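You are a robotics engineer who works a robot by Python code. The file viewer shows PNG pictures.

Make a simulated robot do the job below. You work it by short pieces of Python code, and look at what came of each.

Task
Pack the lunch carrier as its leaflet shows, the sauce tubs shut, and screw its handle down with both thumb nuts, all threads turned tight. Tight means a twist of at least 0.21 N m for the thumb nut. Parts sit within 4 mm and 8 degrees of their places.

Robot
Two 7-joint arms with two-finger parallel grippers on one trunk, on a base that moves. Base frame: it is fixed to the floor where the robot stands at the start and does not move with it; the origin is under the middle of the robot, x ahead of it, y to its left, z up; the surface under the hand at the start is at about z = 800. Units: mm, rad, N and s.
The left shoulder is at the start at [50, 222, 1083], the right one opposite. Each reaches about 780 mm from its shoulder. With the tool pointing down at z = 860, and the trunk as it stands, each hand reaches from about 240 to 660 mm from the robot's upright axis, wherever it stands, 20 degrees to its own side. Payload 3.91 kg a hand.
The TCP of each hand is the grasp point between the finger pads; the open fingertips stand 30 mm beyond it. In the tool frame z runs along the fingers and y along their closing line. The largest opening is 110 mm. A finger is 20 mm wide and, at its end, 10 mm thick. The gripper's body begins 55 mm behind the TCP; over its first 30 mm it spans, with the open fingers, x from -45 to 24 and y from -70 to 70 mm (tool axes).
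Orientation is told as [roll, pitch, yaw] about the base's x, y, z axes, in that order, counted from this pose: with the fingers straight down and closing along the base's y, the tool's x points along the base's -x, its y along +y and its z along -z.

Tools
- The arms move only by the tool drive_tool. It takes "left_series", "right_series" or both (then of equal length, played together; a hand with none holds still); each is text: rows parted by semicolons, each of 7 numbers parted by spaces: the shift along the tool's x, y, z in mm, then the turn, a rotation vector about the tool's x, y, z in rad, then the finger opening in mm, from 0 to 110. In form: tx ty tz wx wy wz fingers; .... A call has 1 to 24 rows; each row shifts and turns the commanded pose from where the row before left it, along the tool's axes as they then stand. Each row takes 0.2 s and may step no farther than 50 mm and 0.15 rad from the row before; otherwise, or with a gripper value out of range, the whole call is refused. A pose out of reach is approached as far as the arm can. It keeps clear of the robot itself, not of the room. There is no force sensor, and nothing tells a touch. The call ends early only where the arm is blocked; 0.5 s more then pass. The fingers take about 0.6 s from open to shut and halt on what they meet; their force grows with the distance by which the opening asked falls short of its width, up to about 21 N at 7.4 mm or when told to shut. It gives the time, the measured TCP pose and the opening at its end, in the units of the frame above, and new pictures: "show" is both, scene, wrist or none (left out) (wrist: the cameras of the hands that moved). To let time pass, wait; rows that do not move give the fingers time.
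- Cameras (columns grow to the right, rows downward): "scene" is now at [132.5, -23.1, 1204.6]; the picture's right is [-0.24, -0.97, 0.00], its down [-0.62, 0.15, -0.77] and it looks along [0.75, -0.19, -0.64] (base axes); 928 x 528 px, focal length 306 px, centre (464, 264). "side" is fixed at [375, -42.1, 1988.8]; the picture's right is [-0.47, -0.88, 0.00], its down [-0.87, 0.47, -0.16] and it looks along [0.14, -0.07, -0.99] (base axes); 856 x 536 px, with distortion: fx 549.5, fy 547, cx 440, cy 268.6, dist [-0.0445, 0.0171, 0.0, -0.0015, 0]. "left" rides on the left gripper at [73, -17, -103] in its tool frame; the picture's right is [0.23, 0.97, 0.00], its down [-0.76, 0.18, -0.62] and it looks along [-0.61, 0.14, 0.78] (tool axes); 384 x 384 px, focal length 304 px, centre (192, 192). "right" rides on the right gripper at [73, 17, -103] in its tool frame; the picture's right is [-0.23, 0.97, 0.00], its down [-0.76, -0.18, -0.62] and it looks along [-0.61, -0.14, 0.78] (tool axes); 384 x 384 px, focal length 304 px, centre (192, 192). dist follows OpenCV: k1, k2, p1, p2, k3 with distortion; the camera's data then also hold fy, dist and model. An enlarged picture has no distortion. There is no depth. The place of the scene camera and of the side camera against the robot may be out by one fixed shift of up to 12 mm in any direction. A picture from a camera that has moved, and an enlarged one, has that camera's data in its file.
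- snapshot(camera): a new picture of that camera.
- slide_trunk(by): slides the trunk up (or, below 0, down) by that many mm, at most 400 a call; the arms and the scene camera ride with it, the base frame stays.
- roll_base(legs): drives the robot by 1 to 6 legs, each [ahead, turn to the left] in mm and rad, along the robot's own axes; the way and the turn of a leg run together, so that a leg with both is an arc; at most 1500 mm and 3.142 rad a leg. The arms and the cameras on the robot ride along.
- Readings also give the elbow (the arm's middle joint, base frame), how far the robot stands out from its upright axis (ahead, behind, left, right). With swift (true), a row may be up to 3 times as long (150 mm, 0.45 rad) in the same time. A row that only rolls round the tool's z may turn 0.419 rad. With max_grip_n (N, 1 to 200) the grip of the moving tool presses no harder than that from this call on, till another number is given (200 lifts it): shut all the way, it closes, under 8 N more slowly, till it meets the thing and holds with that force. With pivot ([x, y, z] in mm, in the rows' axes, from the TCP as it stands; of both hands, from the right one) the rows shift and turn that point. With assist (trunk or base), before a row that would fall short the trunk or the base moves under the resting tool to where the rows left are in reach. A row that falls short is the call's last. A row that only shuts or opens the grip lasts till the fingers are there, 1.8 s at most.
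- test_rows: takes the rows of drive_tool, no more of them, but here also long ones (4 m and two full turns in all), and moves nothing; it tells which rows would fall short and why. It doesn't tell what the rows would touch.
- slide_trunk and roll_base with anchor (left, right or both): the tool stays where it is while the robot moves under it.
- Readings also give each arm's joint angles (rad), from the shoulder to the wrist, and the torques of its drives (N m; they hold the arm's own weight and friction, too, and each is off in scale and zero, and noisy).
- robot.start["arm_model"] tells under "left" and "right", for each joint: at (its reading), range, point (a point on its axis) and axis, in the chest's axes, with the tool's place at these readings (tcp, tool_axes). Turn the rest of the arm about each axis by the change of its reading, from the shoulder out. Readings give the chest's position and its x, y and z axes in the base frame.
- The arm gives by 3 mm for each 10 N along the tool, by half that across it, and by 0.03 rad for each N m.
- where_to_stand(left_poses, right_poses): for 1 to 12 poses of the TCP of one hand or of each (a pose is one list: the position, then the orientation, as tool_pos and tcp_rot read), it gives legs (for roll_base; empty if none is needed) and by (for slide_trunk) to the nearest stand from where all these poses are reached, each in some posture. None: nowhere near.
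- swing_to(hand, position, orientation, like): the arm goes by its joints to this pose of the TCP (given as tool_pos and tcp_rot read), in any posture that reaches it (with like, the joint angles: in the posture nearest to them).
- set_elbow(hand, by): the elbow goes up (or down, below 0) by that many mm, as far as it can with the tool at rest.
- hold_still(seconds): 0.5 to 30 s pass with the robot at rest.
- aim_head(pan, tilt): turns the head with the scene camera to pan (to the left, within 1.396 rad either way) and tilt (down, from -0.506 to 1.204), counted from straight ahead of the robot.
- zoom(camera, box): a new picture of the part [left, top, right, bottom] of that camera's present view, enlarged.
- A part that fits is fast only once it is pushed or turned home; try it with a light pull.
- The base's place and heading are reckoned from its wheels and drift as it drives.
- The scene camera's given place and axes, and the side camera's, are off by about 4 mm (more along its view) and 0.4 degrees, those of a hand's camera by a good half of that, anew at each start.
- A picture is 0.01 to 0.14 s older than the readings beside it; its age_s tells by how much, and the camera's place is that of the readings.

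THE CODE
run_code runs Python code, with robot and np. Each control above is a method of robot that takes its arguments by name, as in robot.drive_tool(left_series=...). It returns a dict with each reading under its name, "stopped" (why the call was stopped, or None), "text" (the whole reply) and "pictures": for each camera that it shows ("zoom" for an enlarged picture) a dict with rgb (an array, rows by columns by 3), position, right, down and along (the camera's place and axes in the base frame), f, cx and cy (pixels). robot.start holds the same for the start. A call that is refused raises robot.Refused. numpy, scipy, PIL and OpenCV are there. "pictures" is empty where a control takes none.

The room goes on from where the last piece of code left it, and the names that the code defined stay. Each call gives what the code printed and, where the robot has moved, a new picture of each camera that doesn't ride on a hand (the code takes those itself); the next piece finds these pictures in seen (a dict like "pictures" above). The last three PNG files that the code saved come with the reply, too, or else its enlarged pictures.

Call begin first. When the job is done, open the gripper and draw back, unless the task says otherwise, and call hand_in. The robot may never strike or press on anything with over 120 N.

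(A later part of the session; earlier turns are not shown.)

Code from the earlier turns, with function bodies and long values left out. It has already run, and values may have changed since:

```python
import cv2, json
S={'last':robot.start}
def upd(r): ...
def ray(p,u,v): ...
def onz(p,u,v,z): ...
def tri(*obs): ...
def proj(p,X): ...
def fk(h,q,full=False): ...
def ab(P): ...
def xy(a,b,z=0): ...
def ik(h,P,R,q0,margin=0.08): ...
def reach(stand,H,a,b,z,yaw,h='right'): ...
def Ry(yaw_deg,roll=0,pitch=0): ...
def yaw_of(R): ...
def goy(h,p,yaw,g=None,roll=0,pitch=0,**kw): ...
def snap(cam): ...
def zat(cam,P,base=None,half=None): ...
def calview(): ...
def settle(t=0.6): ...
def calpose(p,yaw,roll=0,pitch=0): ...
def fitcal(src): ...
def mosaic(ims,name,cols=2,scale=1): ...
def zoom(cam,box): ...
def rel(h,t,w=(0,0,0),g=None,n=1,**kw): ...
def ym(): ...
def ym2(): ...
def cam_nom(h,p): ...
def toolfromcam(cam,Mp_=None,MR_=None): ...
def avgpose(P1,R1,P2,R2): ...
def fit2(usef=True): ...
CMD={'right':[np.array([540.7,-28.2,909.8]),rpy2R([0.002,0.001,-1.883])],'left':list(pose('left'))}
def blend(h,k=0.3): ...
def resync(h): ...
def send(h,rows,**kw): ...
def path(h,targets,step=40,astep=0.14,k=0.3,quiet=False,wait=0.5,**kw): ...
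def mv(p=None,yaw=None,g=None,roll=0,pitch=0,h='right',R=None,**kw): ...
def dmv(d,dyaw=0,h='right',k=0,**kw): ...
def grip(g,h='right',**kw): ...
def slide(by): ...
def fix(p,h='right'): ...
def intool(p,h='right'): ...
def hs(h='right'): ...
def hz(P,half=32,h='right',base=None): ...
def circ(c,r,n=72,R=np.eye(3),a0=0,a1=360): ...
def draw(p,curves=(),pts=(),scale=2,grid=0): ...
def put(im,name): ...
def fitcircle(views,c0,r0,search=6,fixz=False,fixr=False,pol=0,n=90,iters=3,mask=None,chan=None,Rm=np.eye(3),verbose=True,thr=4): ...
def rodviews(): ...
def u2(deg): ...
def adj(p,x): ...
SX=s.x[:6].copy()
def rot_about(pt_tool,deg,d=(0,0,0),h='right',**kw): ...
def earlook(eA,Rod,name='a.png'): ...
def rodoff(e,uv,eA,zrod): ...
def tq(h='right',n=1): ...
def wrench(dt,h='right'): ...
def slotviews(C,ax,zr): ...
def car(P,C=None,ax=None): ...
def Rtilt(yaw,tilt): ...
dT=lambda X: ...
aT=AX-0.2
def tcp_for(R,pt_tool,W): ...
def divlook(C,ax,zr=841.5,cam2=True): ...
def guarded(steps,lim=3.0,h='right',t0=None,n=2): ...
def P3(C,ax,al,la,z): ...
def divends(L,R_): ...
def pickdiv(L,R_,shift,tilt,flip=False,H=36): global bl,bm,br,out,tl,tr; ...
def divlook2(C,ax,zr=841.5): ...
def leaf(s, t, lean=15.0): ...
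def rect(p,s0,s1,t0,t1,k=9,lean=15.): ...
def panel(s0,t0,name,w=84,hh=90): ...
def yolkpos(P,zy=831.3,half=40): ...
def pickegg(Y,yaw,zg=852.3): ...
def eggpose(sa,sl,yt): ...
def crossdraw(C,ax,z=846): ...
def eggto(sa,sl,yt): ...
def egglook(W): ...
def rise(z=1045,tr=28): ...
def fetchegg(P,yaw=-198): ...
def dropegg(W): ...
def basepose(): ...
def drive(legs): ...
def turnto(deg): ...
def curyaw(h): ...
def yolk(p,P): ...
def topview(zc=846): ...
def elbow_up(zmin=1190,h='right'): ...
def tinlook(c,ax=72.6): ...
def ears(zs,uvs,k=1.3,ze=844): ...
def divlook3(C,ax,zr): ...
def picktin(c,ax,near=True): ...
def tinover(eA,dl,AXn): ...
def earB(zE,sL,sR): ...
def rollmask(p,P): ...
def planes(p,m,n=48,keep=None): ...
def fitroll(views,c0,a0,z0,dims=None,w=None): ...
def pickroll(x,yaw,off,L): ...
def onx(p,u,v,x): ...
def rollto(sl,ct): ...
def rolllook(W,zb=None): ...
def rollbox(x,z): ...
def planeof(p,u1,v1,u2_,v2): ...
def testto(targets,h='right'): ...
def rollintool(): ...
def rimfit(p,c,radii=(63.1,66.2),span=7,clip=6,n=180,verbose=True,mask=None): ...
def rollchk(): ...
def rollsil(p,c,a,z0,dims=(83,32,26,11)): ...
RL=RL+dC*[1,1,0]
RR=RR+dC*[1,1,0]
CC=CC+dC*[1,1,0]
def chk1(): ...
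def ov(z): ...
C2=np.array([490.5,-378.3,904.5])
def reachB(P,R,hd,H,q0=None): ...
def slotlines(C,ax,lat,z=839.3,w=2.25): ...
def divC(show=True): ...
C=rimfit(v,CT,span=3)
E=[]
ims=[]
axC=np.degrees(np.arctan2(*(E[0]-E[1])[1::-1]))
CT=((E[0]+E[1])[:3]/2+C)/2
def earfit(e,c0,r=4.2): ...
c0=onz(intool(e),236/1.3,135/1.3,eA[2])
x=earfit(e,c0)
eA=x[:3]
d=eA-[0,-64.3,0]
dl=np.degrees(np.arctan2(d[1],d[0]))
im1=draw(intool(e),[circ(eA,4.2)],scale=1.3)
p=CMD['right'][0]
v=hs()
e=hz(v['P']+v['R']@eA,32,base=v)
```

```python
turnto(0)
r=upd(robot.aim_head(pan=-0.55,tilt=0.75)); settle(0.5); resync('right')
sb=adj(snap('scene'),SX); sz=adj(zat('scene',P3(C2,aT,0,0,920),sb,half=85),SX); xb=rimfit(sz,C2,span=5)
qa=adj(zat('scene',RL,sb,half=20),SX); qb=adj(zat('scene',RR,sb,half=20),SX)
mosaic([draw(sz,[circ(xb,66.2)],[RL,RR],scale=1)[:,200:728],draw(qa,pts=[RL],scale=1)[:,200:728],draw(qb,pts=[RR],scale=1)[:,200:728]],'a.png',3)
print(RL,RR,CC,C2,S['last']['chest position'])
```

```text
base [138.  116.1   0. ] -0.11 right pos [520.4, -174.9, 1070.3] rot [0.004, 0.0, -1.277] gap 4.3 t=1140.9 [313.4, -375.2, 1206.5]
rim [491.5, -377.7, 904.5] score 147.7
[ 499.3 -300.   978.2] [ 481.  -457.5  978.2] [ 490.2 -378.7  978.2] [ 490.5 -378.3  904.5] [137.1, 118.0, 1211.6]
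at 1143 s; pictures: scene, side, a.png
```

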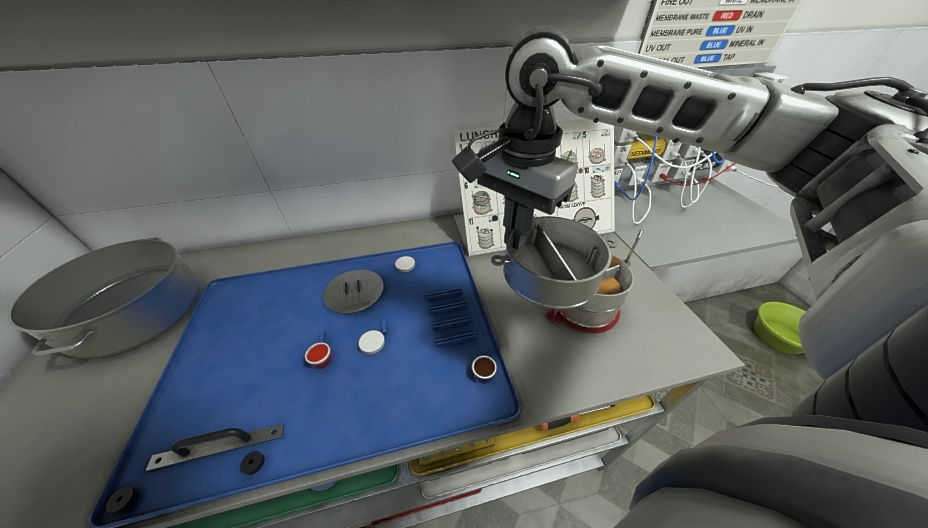

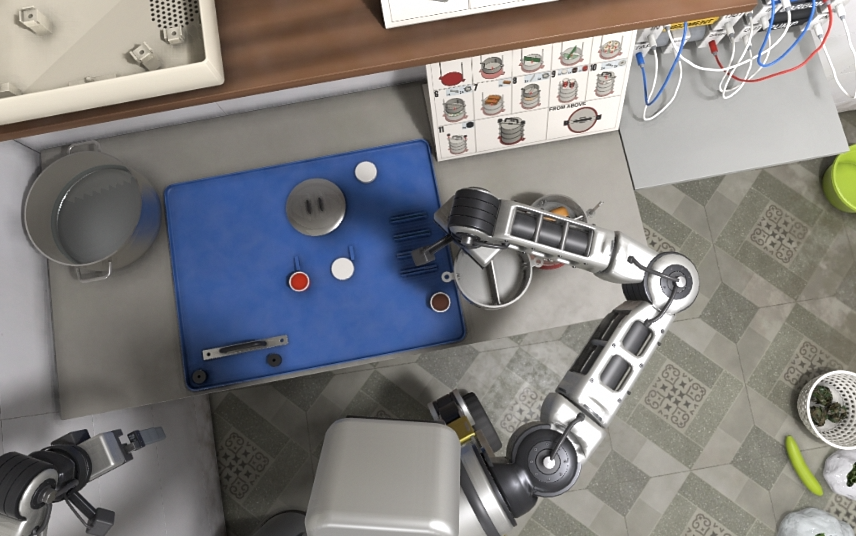

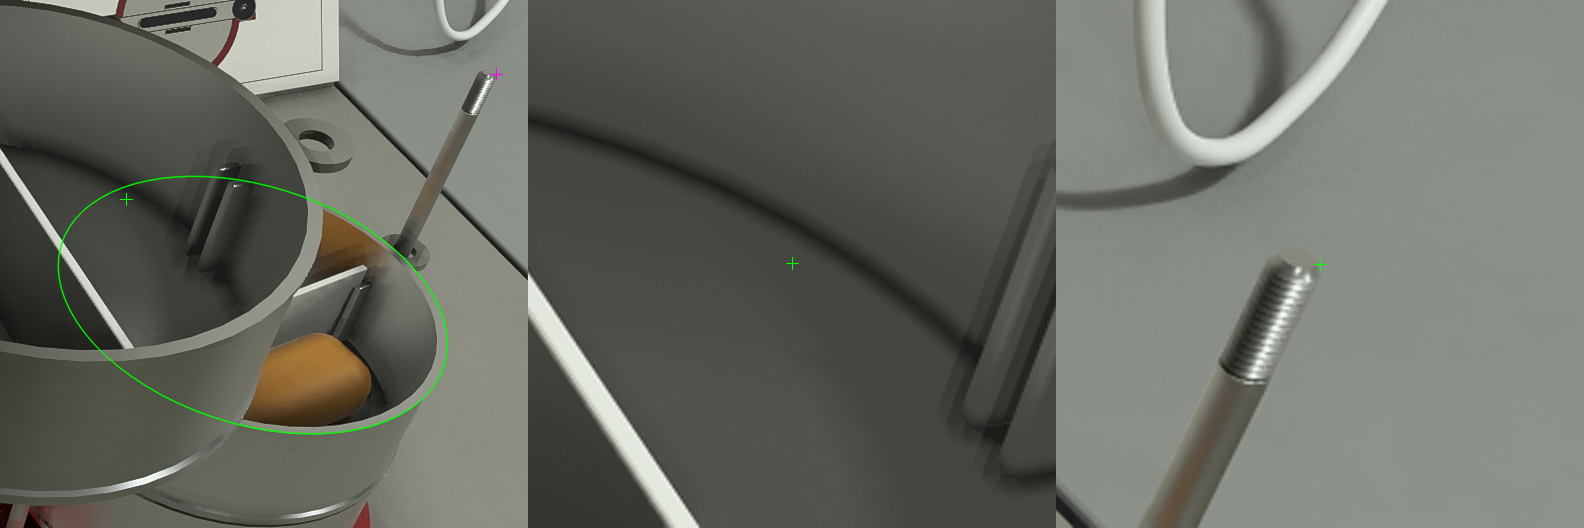

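```python
yawC=83.45-180+dl+0.4
mv([580,-70,1070],yawC,step=25,astep=0.1)
sb=adj(snap('scene'),SX); sz=adj(zat('scene',P3(C2,aT,0,0,920),sb,half=85),SX); xb=rimfit(sz,C2,span=5)
qa=adj(zat('scene',RL,sb,half=20),SX); qb=adj(zat('scene',RR,sb,half=20),SX)
mosaic([draw(sz,[circ(xb,66.2)],[RL,RR],scale=1)[:,200:728],draw(qa,pts=[RL],scale=1)[:,200:728],draw(qb,pts=[RR],scale=1)[:,200:728]],'a.png',3)
```

```text
right pos [577.7, -67.2, 1069.2] rot [-0.002, -0.005, -1.061] gap 4.3 t=1145.0
rim [491.5, -377.7, 904.5] score 250.9
at 1145 s; pictures: scene, side, a.png
```

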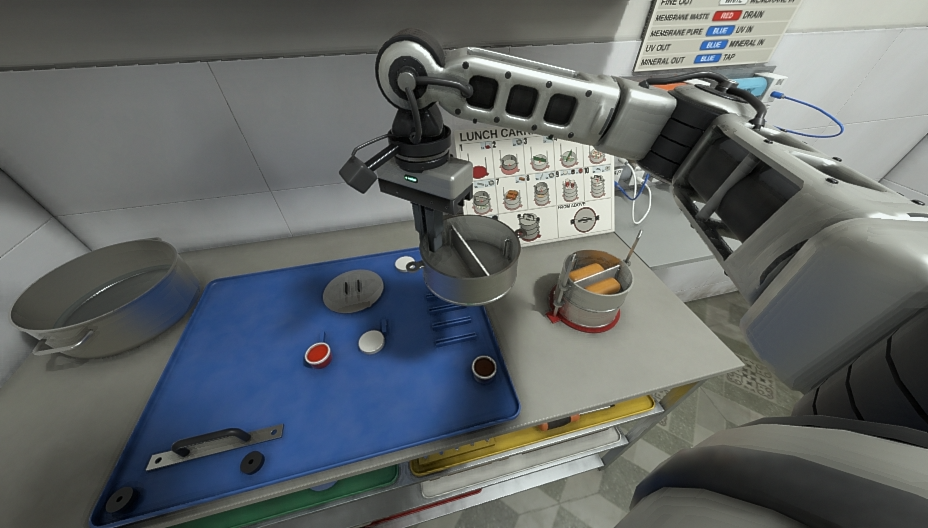

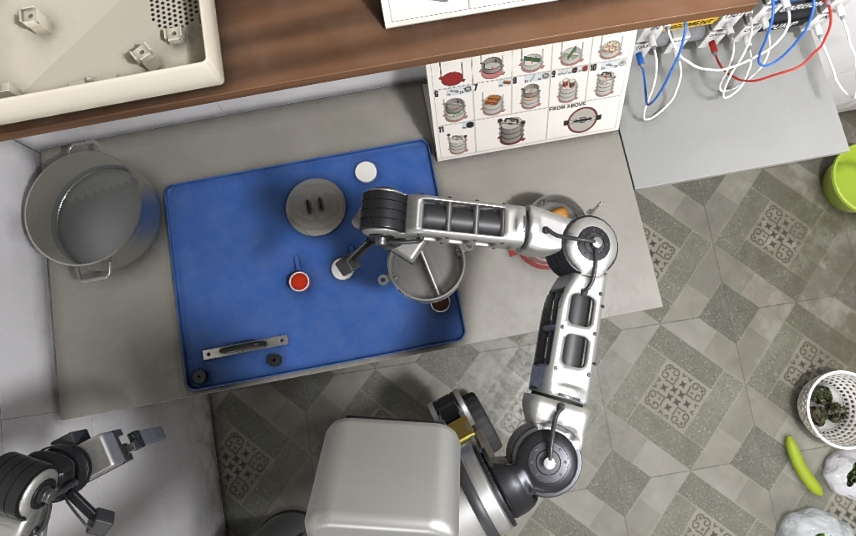

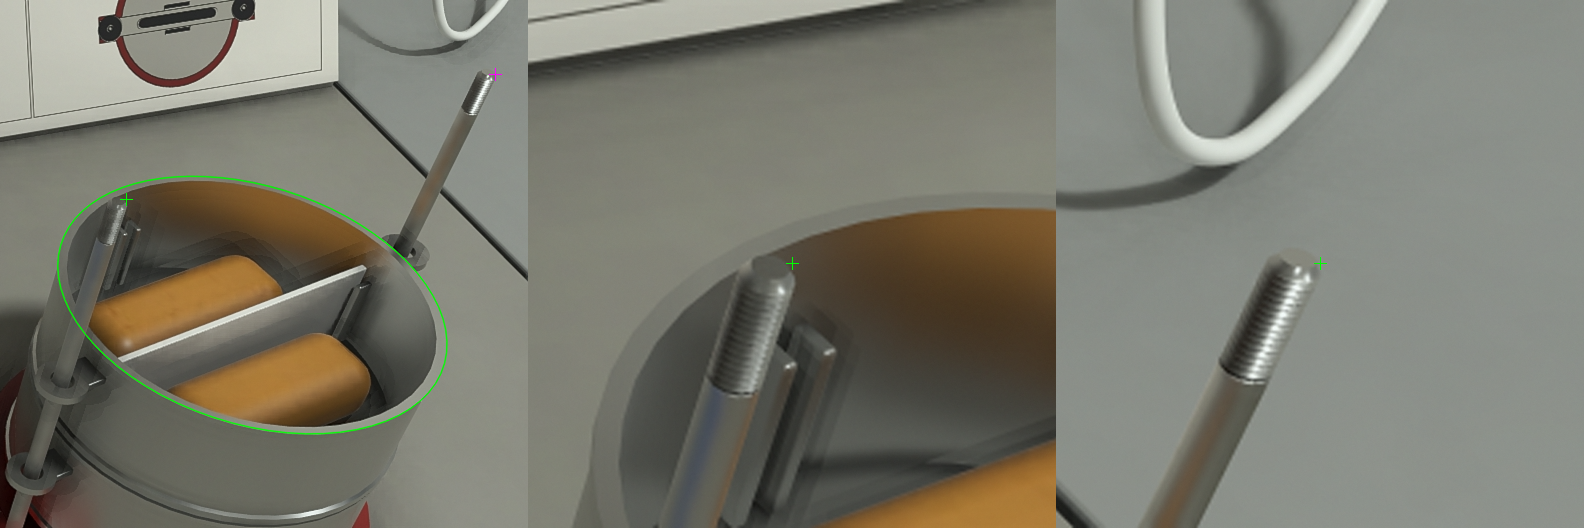

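```python
sL=onz(qa,441,267,978.2); sR=onz(qb,442,258,978.2); print(sL,sR,np.linalg.norm(sL-sR),np.degrees(np.arctan2(*(sL-sR)[1::-1])),(sL+sR)/2)
RL=RL+[1.3,2.0,0]; RR=RR+[1.3,2.0,0]
tgt=RL-Ry(yawC)@eA; print(tgt)
mv([tgt[0],tgt[1],1070],yawC,step=25,quiet=True)
mv(tgt+[0,0,15],yawC,step=15)
e=earlook(eA,RL)
W=e['P']+e['R']@eA
q,q1=earB(W[2],sL,sR)
```

```text
[ 500.2 -297.5  978.2] [ 483.1 -456.3  978.2] 159.73718246325151 83.83482231536406 [ 491.7 -376.9  978.2]
[ 548.2 -344.5  988.5]
right pos [549.6, -343.2, 1002.9] rot [-0.001, 0.003, -1.052] gap 4.3 t=1151.0
ear [ 501.1 -298.2  993.3] rod [ 500.6 -298.   978.2]
at 1151 s; pictures: scene, side, a.png, b.png
```

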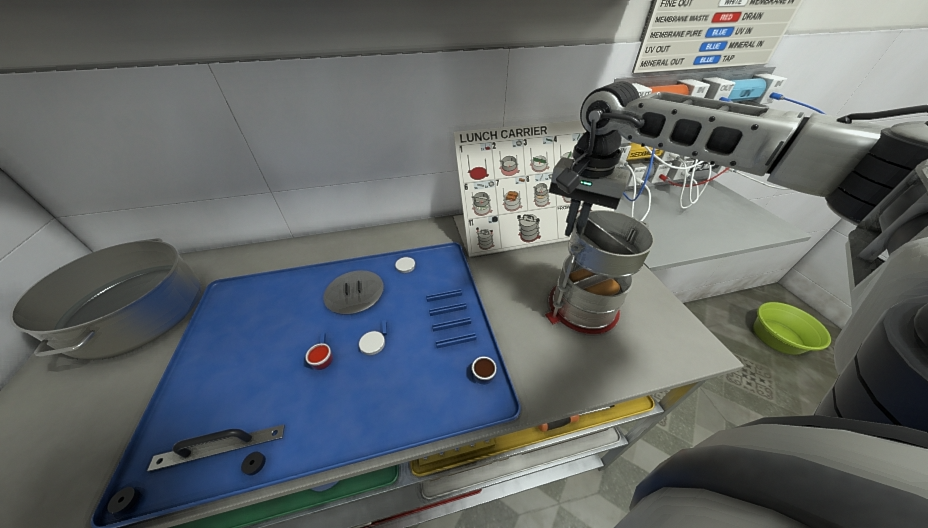

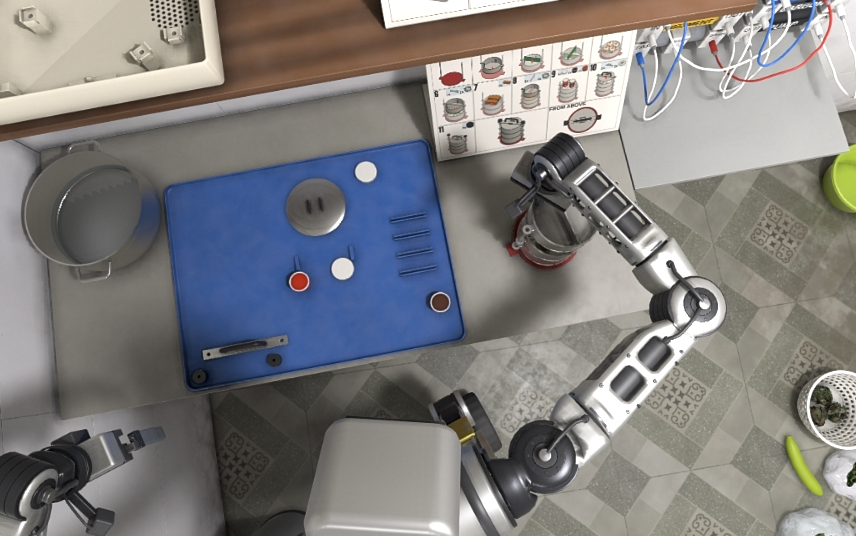

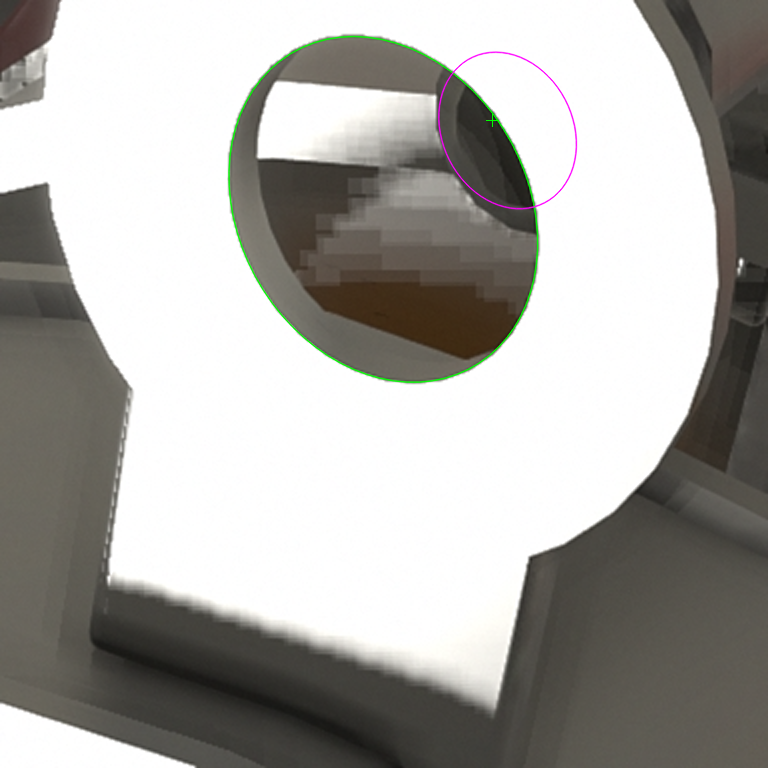

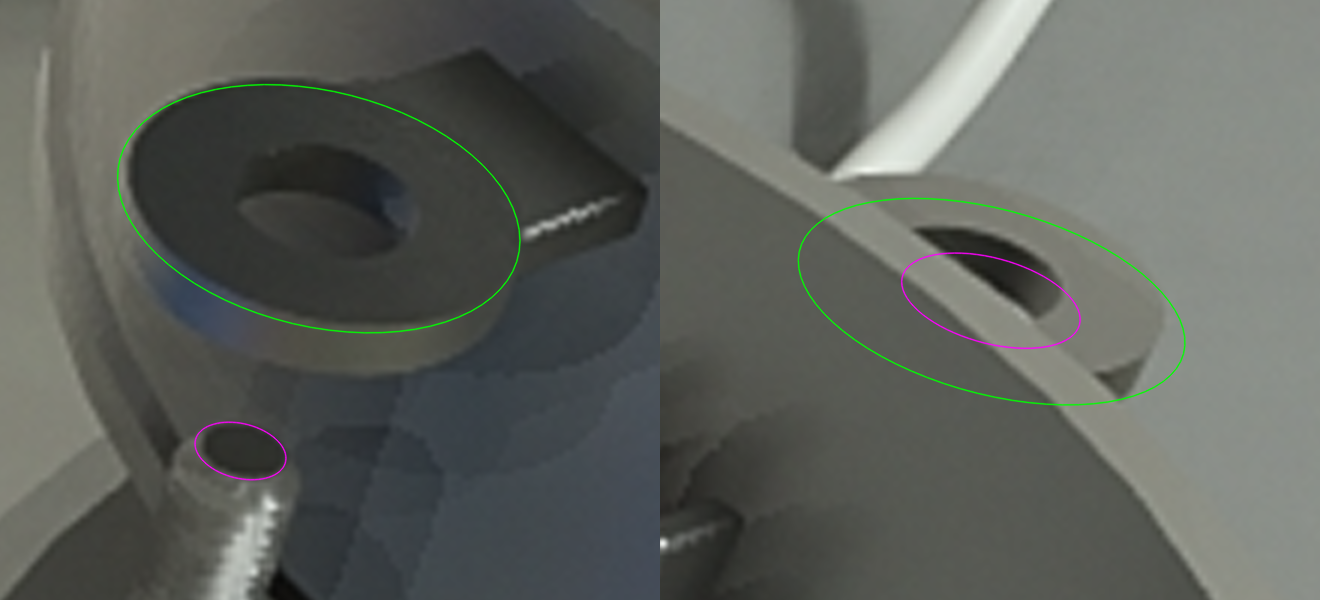

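```python
def earpix(zE,pa,pb):
    u,v_=proj(q,sR+[0,0,zE-978.2])[0].astype(int); u1,v1=proj(q1,sL)[0].astype(int)
    ua,va=(pa[0]+0.5)/6+u1-40,(pa[1]+0.5)/6+v1-75; ub,vb=(pb[0]-660+0.5)/6+u-55,(pb[1]+0.5)/6+v_-50
    A_=onz(q1,ua,va,zE)
    for dz in (-1,0,1,2):
        B_=onz(q,ub,vb,zE+dz); print(dz,'A',car(A_,sL,83.6),'B',car(B_,sR,83.6),'dist',np.linalg.norm(A_-B_).round(1))
earpix(W[2],(327,201),(975,274))
print(q['position'])
v=hs(); vt=intool(v); xr=rimfit(vt,[0,-65.3,eA[2]-10.4],span=3); d=eA-xr; print(np.hypot(*d[:2]),np.degrees(np.arctan2(d[1],d[0])),yaw_of(v['R']))
put(draw(vt,[circ(xr,66.2),circ(xr,63.1)],scale=2.4),'a.png')
```

```text
-1 A [ -0.7   0.1 993.3] B [ -2.7   2.9 992.3] dist 161.8
0 A [ -0.7   0.1 993.3] B [ -1.1   2.  993.3] dist 160.2
1 A [ -0.7   0.1 993.3] B [  0.4   1.1 994.3] dist 158.7
2 A [ -0.7   0.1 993.3] B [  1.9   0.3 995.3] dist 157.2
[ 256.9   68.7 1323.3]
rim [-0.9, -64.0, -0.06] score 96.6
79.07188376113774 35.042051491805424 -60.29895710251943
at 1151 s; pictures: a.png
```

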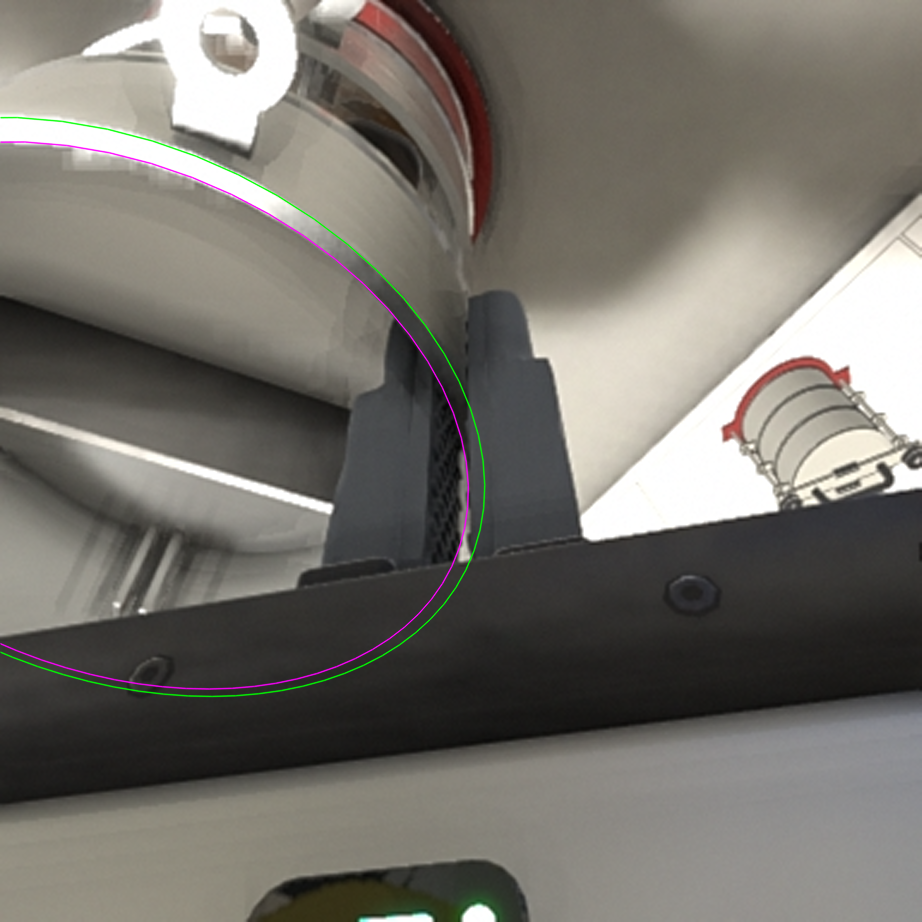

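```python
rot_about(eA,-0.62,d=0.4*u2(83.6)+[0,0,-9],step=6)
e=earlook(eA,RL)
W=e['P']+e['R']@eA
q,q1=earB(W[2],sL,sR)
```

```text
right pos [547.1, -344.4, 994.5] rot [0.0, 0.003, -1.061] gap 4.3 t=1152.4
ear [ 500.6 -298.3  984.7] rod [ 500.6 -298.   978.2]
at 1152 s; pictures: scene, side, a.png, b.png
```

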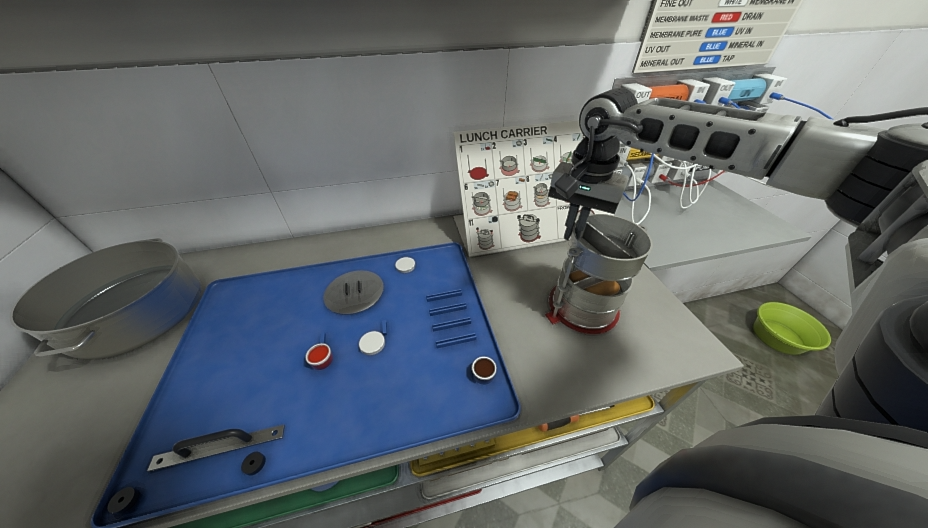

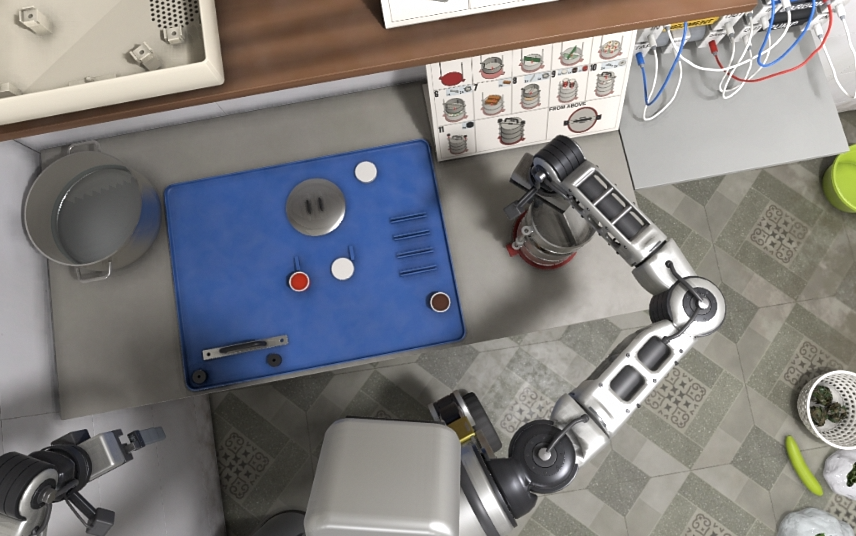

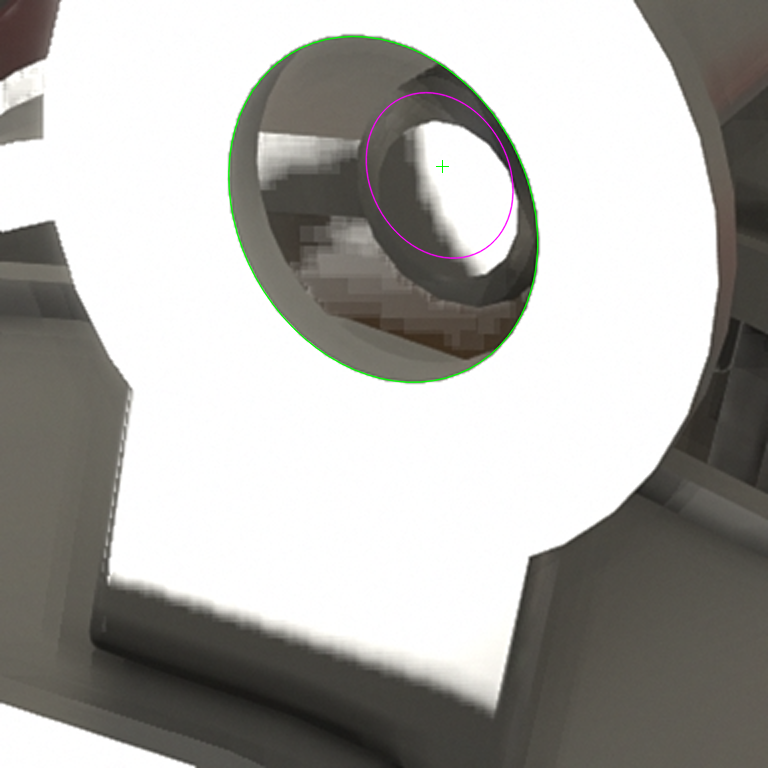

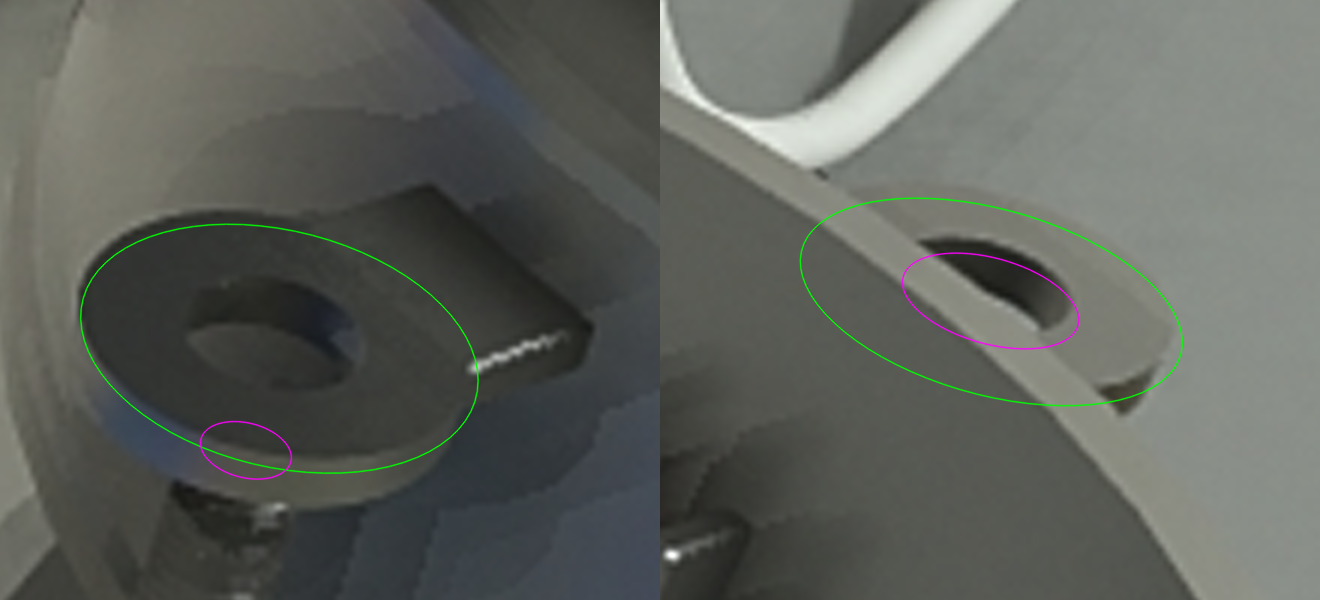

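```python
d=rodoff(e,(448,198),eA,978.2)
tot,hit,t0=guarded([3,1.5,1.5,1.5,2,3],lim=3.0)
v=hs(); e=hz(v['P']+v['R']@eA,32,base=v)
sb=adj(snap('scene'),SX); qa=adj(zat('scene',sL,sb,half=20),SX); qb=adj(zat('scene',sR,sb,half=20),SX)
mosaic([draw(e,scale=1.375),qa['rgb'][:,200:728],qb['rgb'][:,200:728]],'a.png',3)
```

```text
offset [0.29, -0.49, 0.0]
  down 3.0 z 991.8 F [-1.  -0.5  1. ]
  down 4.5 z 990.3 F [-0.9  0.   0.5]
  down 6.0 z 989.3 F [-1.  -0.5  1.3]
  down 7.5 z 986.7 F [-0.8 -0.1  0.1]
  down 9.5 z 984.6 F [-1.9 -0.8  1.6]
  down 12.5 z 982.4 F [-1.3 -0.5  0.5]
at 1164 s; pictures: scene, side, a.png
```

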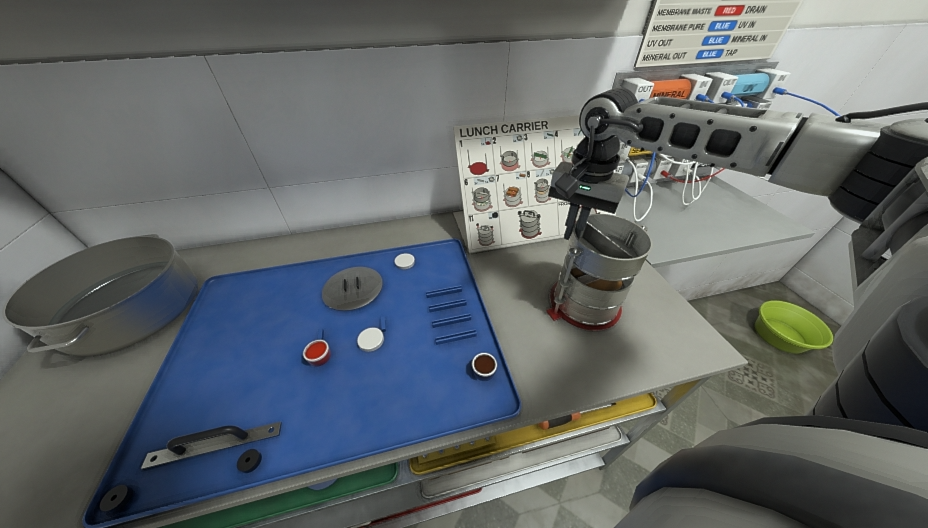

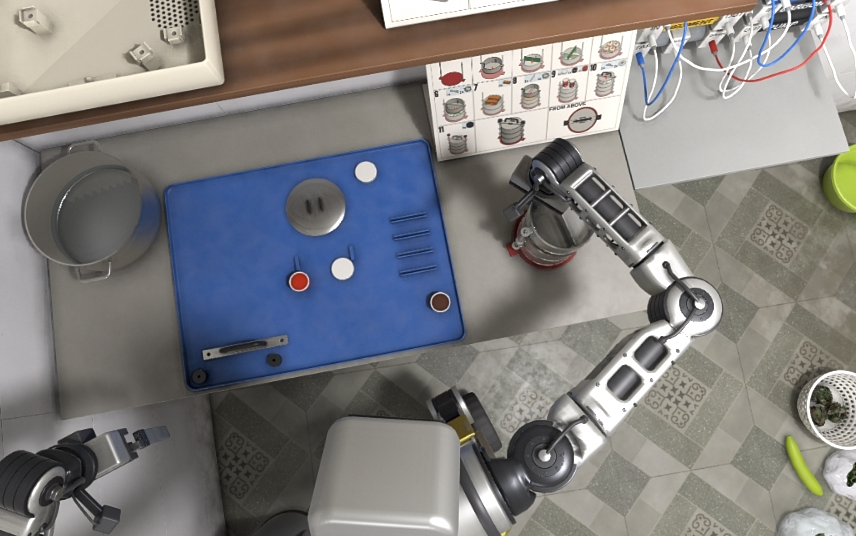

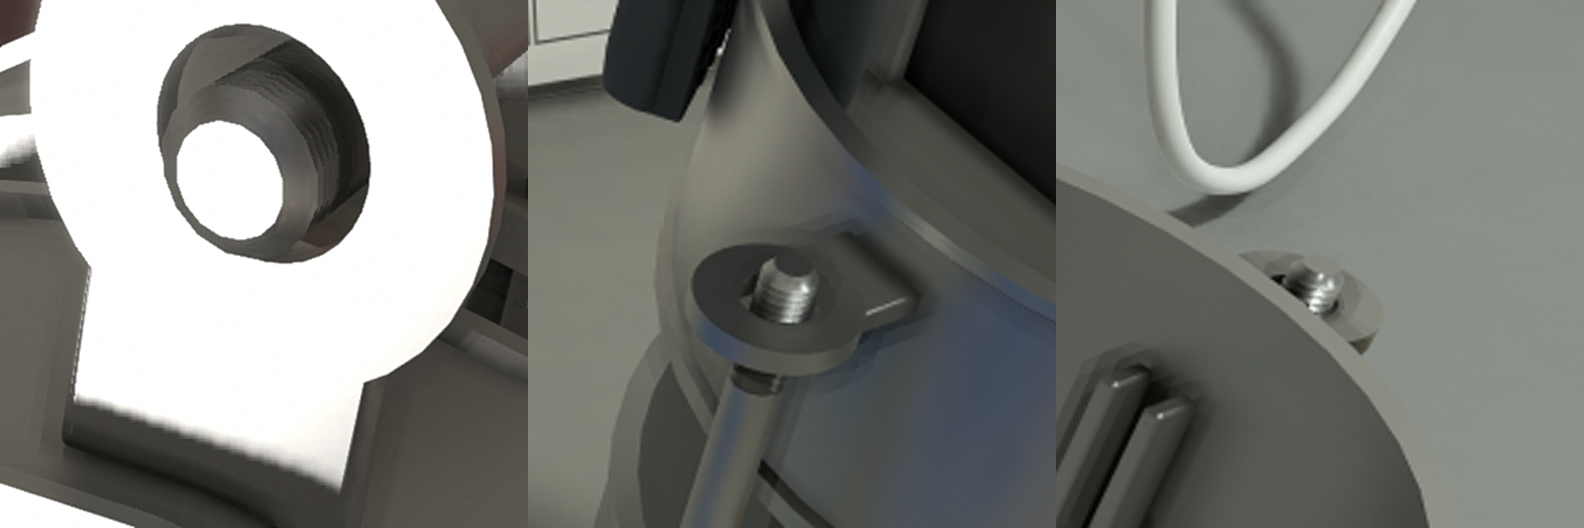

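```python
tot,hit,t0=guarded([7,7,6,3,2,1.5,1.5,1,1,1,1],lim=4.0,t0=t0)
sb=adj(snap('scene'),SX); sz=adj(zat('scene',P3(C2,aT,0,-30,905),sb,half=70),SX)
put(draw(sz,scale=1.4),'a.png')
```

```text
down 7.0 z 974.9 F [-2.2 -0.5  1.3]
  down 14.0 z 968.2 F [-1.9 -0.4  1.4]
  down 20.0 z 962.1 F [-1.8 -1.   1.6]
  down 23.0 z 958.5 F [-1.2 -0.1  0.4]
  down 25.0 z 957.6 F [-0.8  0.1  0.4]
  down 26.5 z 954.1 F [-1.8 -0.9  1.5]
  down 28.0 z 954.6 F [-1.2 -0.7  1. ]
  down 29.0 z 954.1 F [-1.6 -0.6  1. ]
  down 30.0 z 951.9 F [-2.3 -1.1  1.3]
  down 31.0 z 952.6 F [-1.1 -0.5  1.3]
  down 32.0 z 952.5 F [-0.9 -0.5  4.1]
at 1183 s; pictures: scene, side, a.png
```

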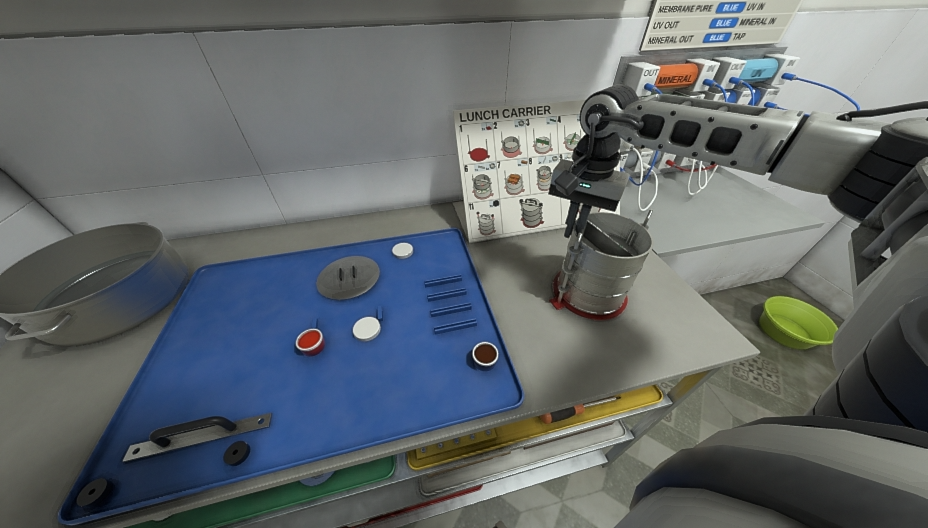

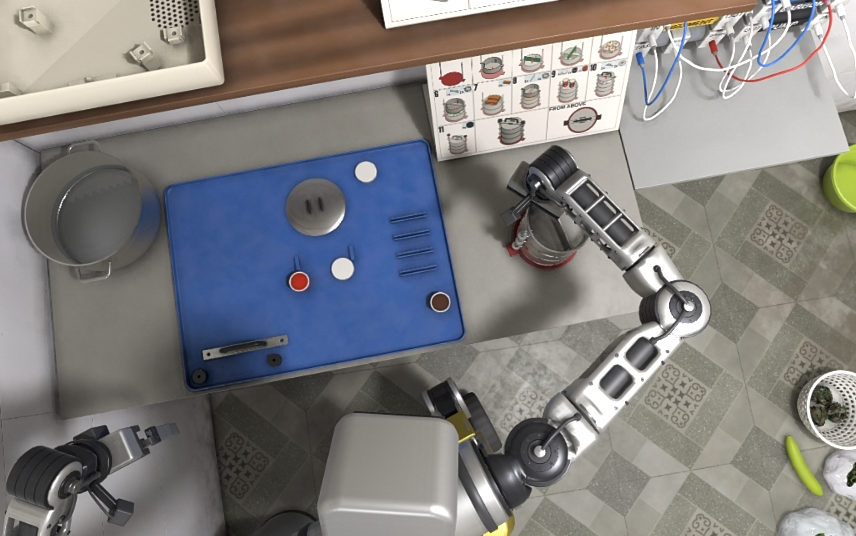

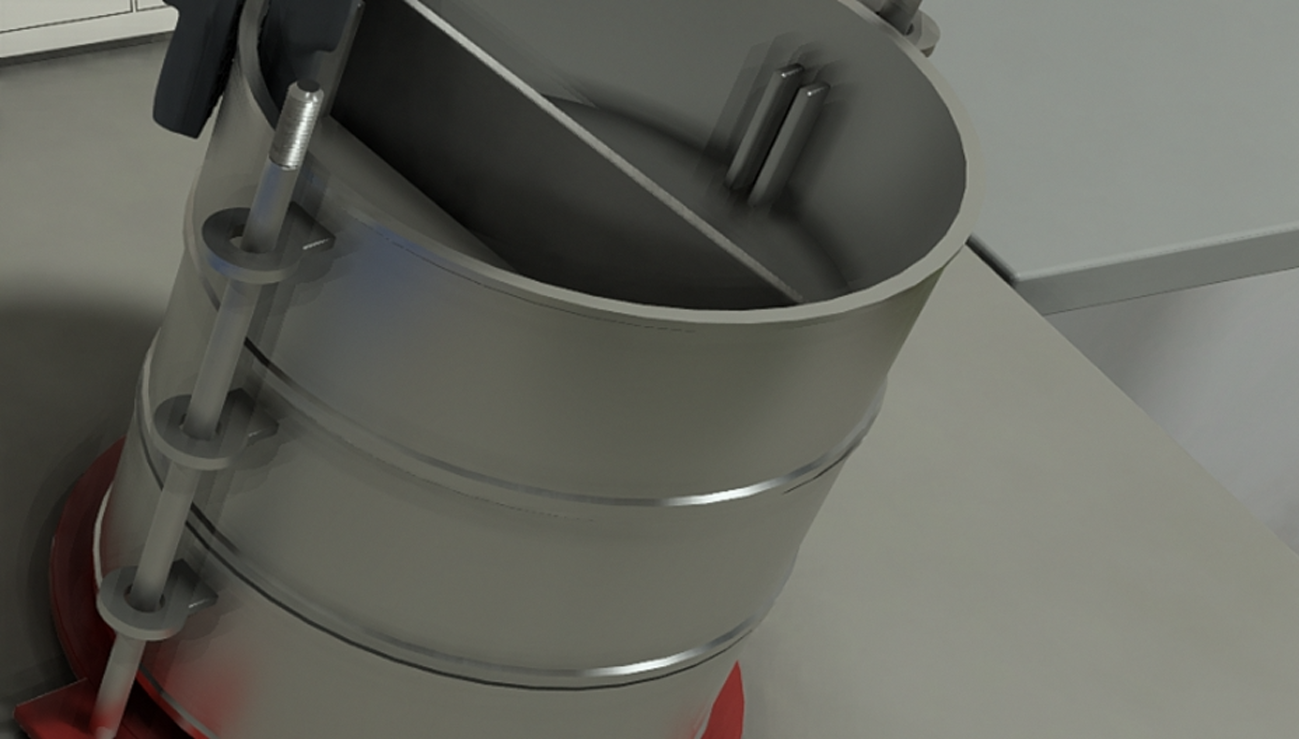

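```python
slide(1); grip(22)
rise(1060,40)
yaw=aT-180
T=P3(C2,aT,30,-17,1070); mv(T,yaw,g=90,step=20,astep=0.12)
v=hs(); z3=hz(P3(C2,aT,0,0,945),125,base=v); C3=rimfit(z3,[491.7,-377,952.5],span=4)
sb=adj(snap('scene'),SX); sz=adj(zat('scene',P3(C2,aT,0,0,925),sb,half=90),SX); xb=rimfit(sz,C3,span=4)
mosaic([draw(z3,[circ(C3,66.2),np.array([P3(C3,83.6,0,l,942) for l in (-60.3,60.3)])],scale=2),draw(sz,[circ(xb,66.2)],scale=1.45)[:,290:1058]],'a.png')
```

```text
gap 21.6
right pos [477.4, -346.7, 1068.4] rot [-0.003, 0.003, -1.691] gap 90.0 t=1190.3
rim [492.6, -374.9, 952.5] score 242.8
rim [491.7, -375.4, 952.5] score 285.1
at 1190 s; pictures: scene, side, a.png
```

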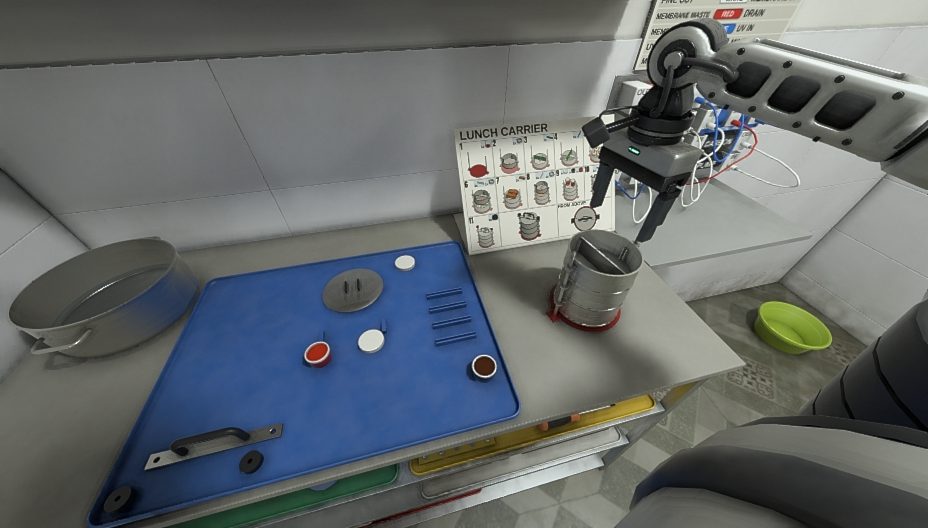

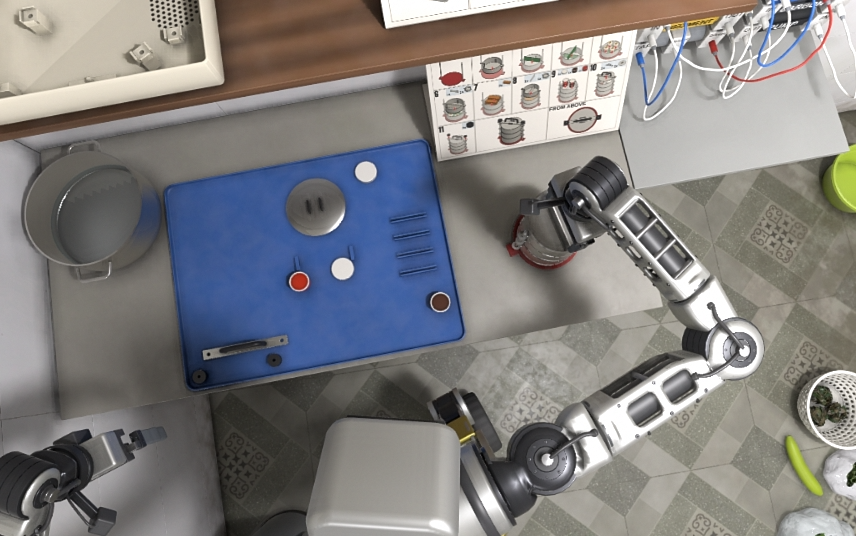

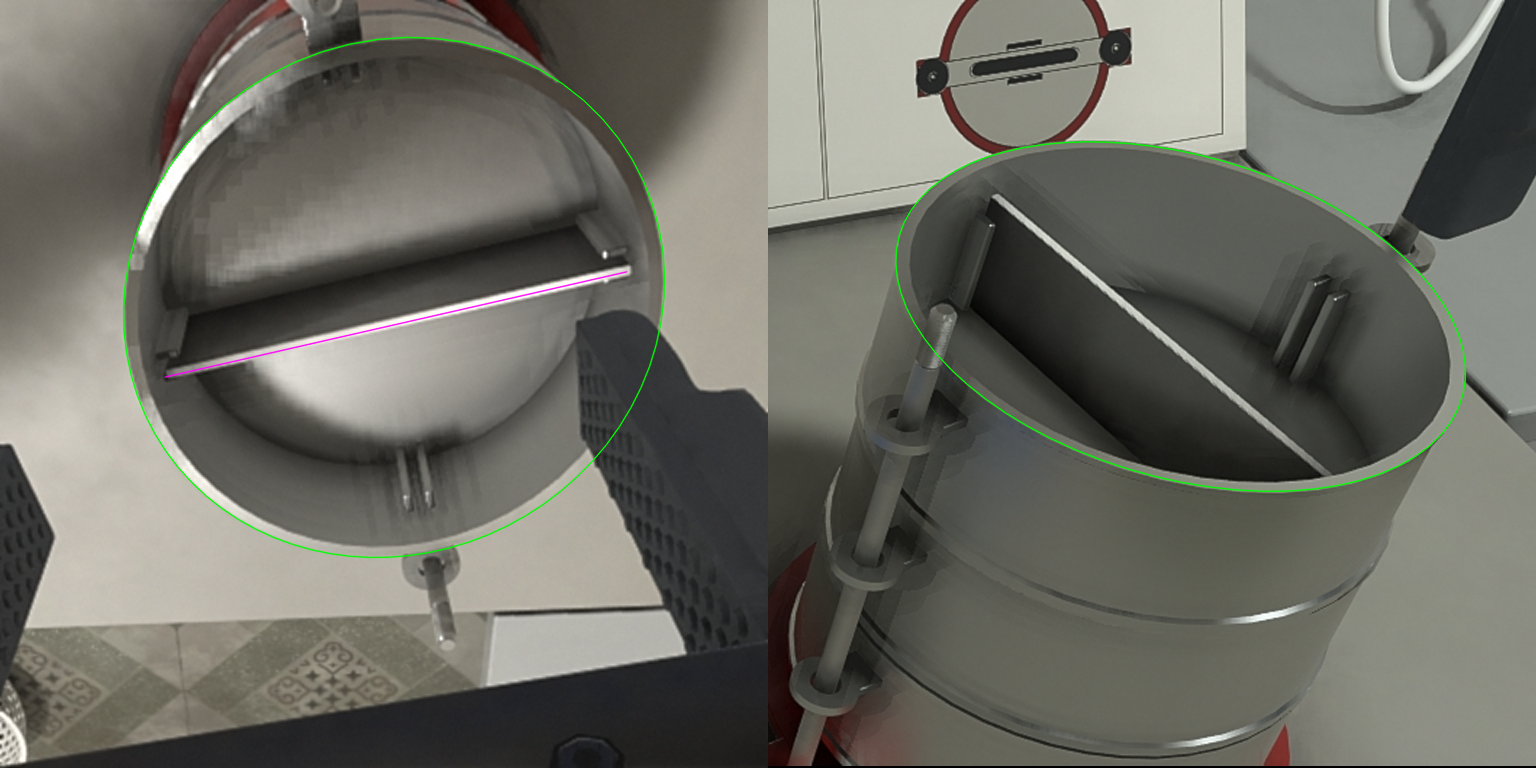

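```python
C3=np.array([492.3,-375.1,952.5])
mv([540,-130,1070],-107,step=30,quiet=True); elbow_up()
mv([490,-60,1000],-107,g=70,step=30)
sb=adj(snap('scene'),SX)
z9=zoom('scene',[548,168,598,212])
zd=adj(zat('scene',xy(482,56,815),sb,half=30),SX); zr=adj(zat('scene',xy(577,344,815),sb,half=30),SX); zc=adj(zat('scene',xy(592,250,808),sb,half=30),SX)
put(cv2.resize(z9['rgb'],None,fx=1.5,fy=1.5,interpolation=cv2.INTER_CUBIC),'a.png')
mosaic([i['rgb'][:,200:728] for i in (zd,zr,zc)],'b.png',3)
```

```text
right pos [489.4, -60.6, 1001.7] rot [0.0, 0.003, -1.87] gap 70.2 t=1194.5
at 1195 s; pictures: scene, side, a.png, b.png
```

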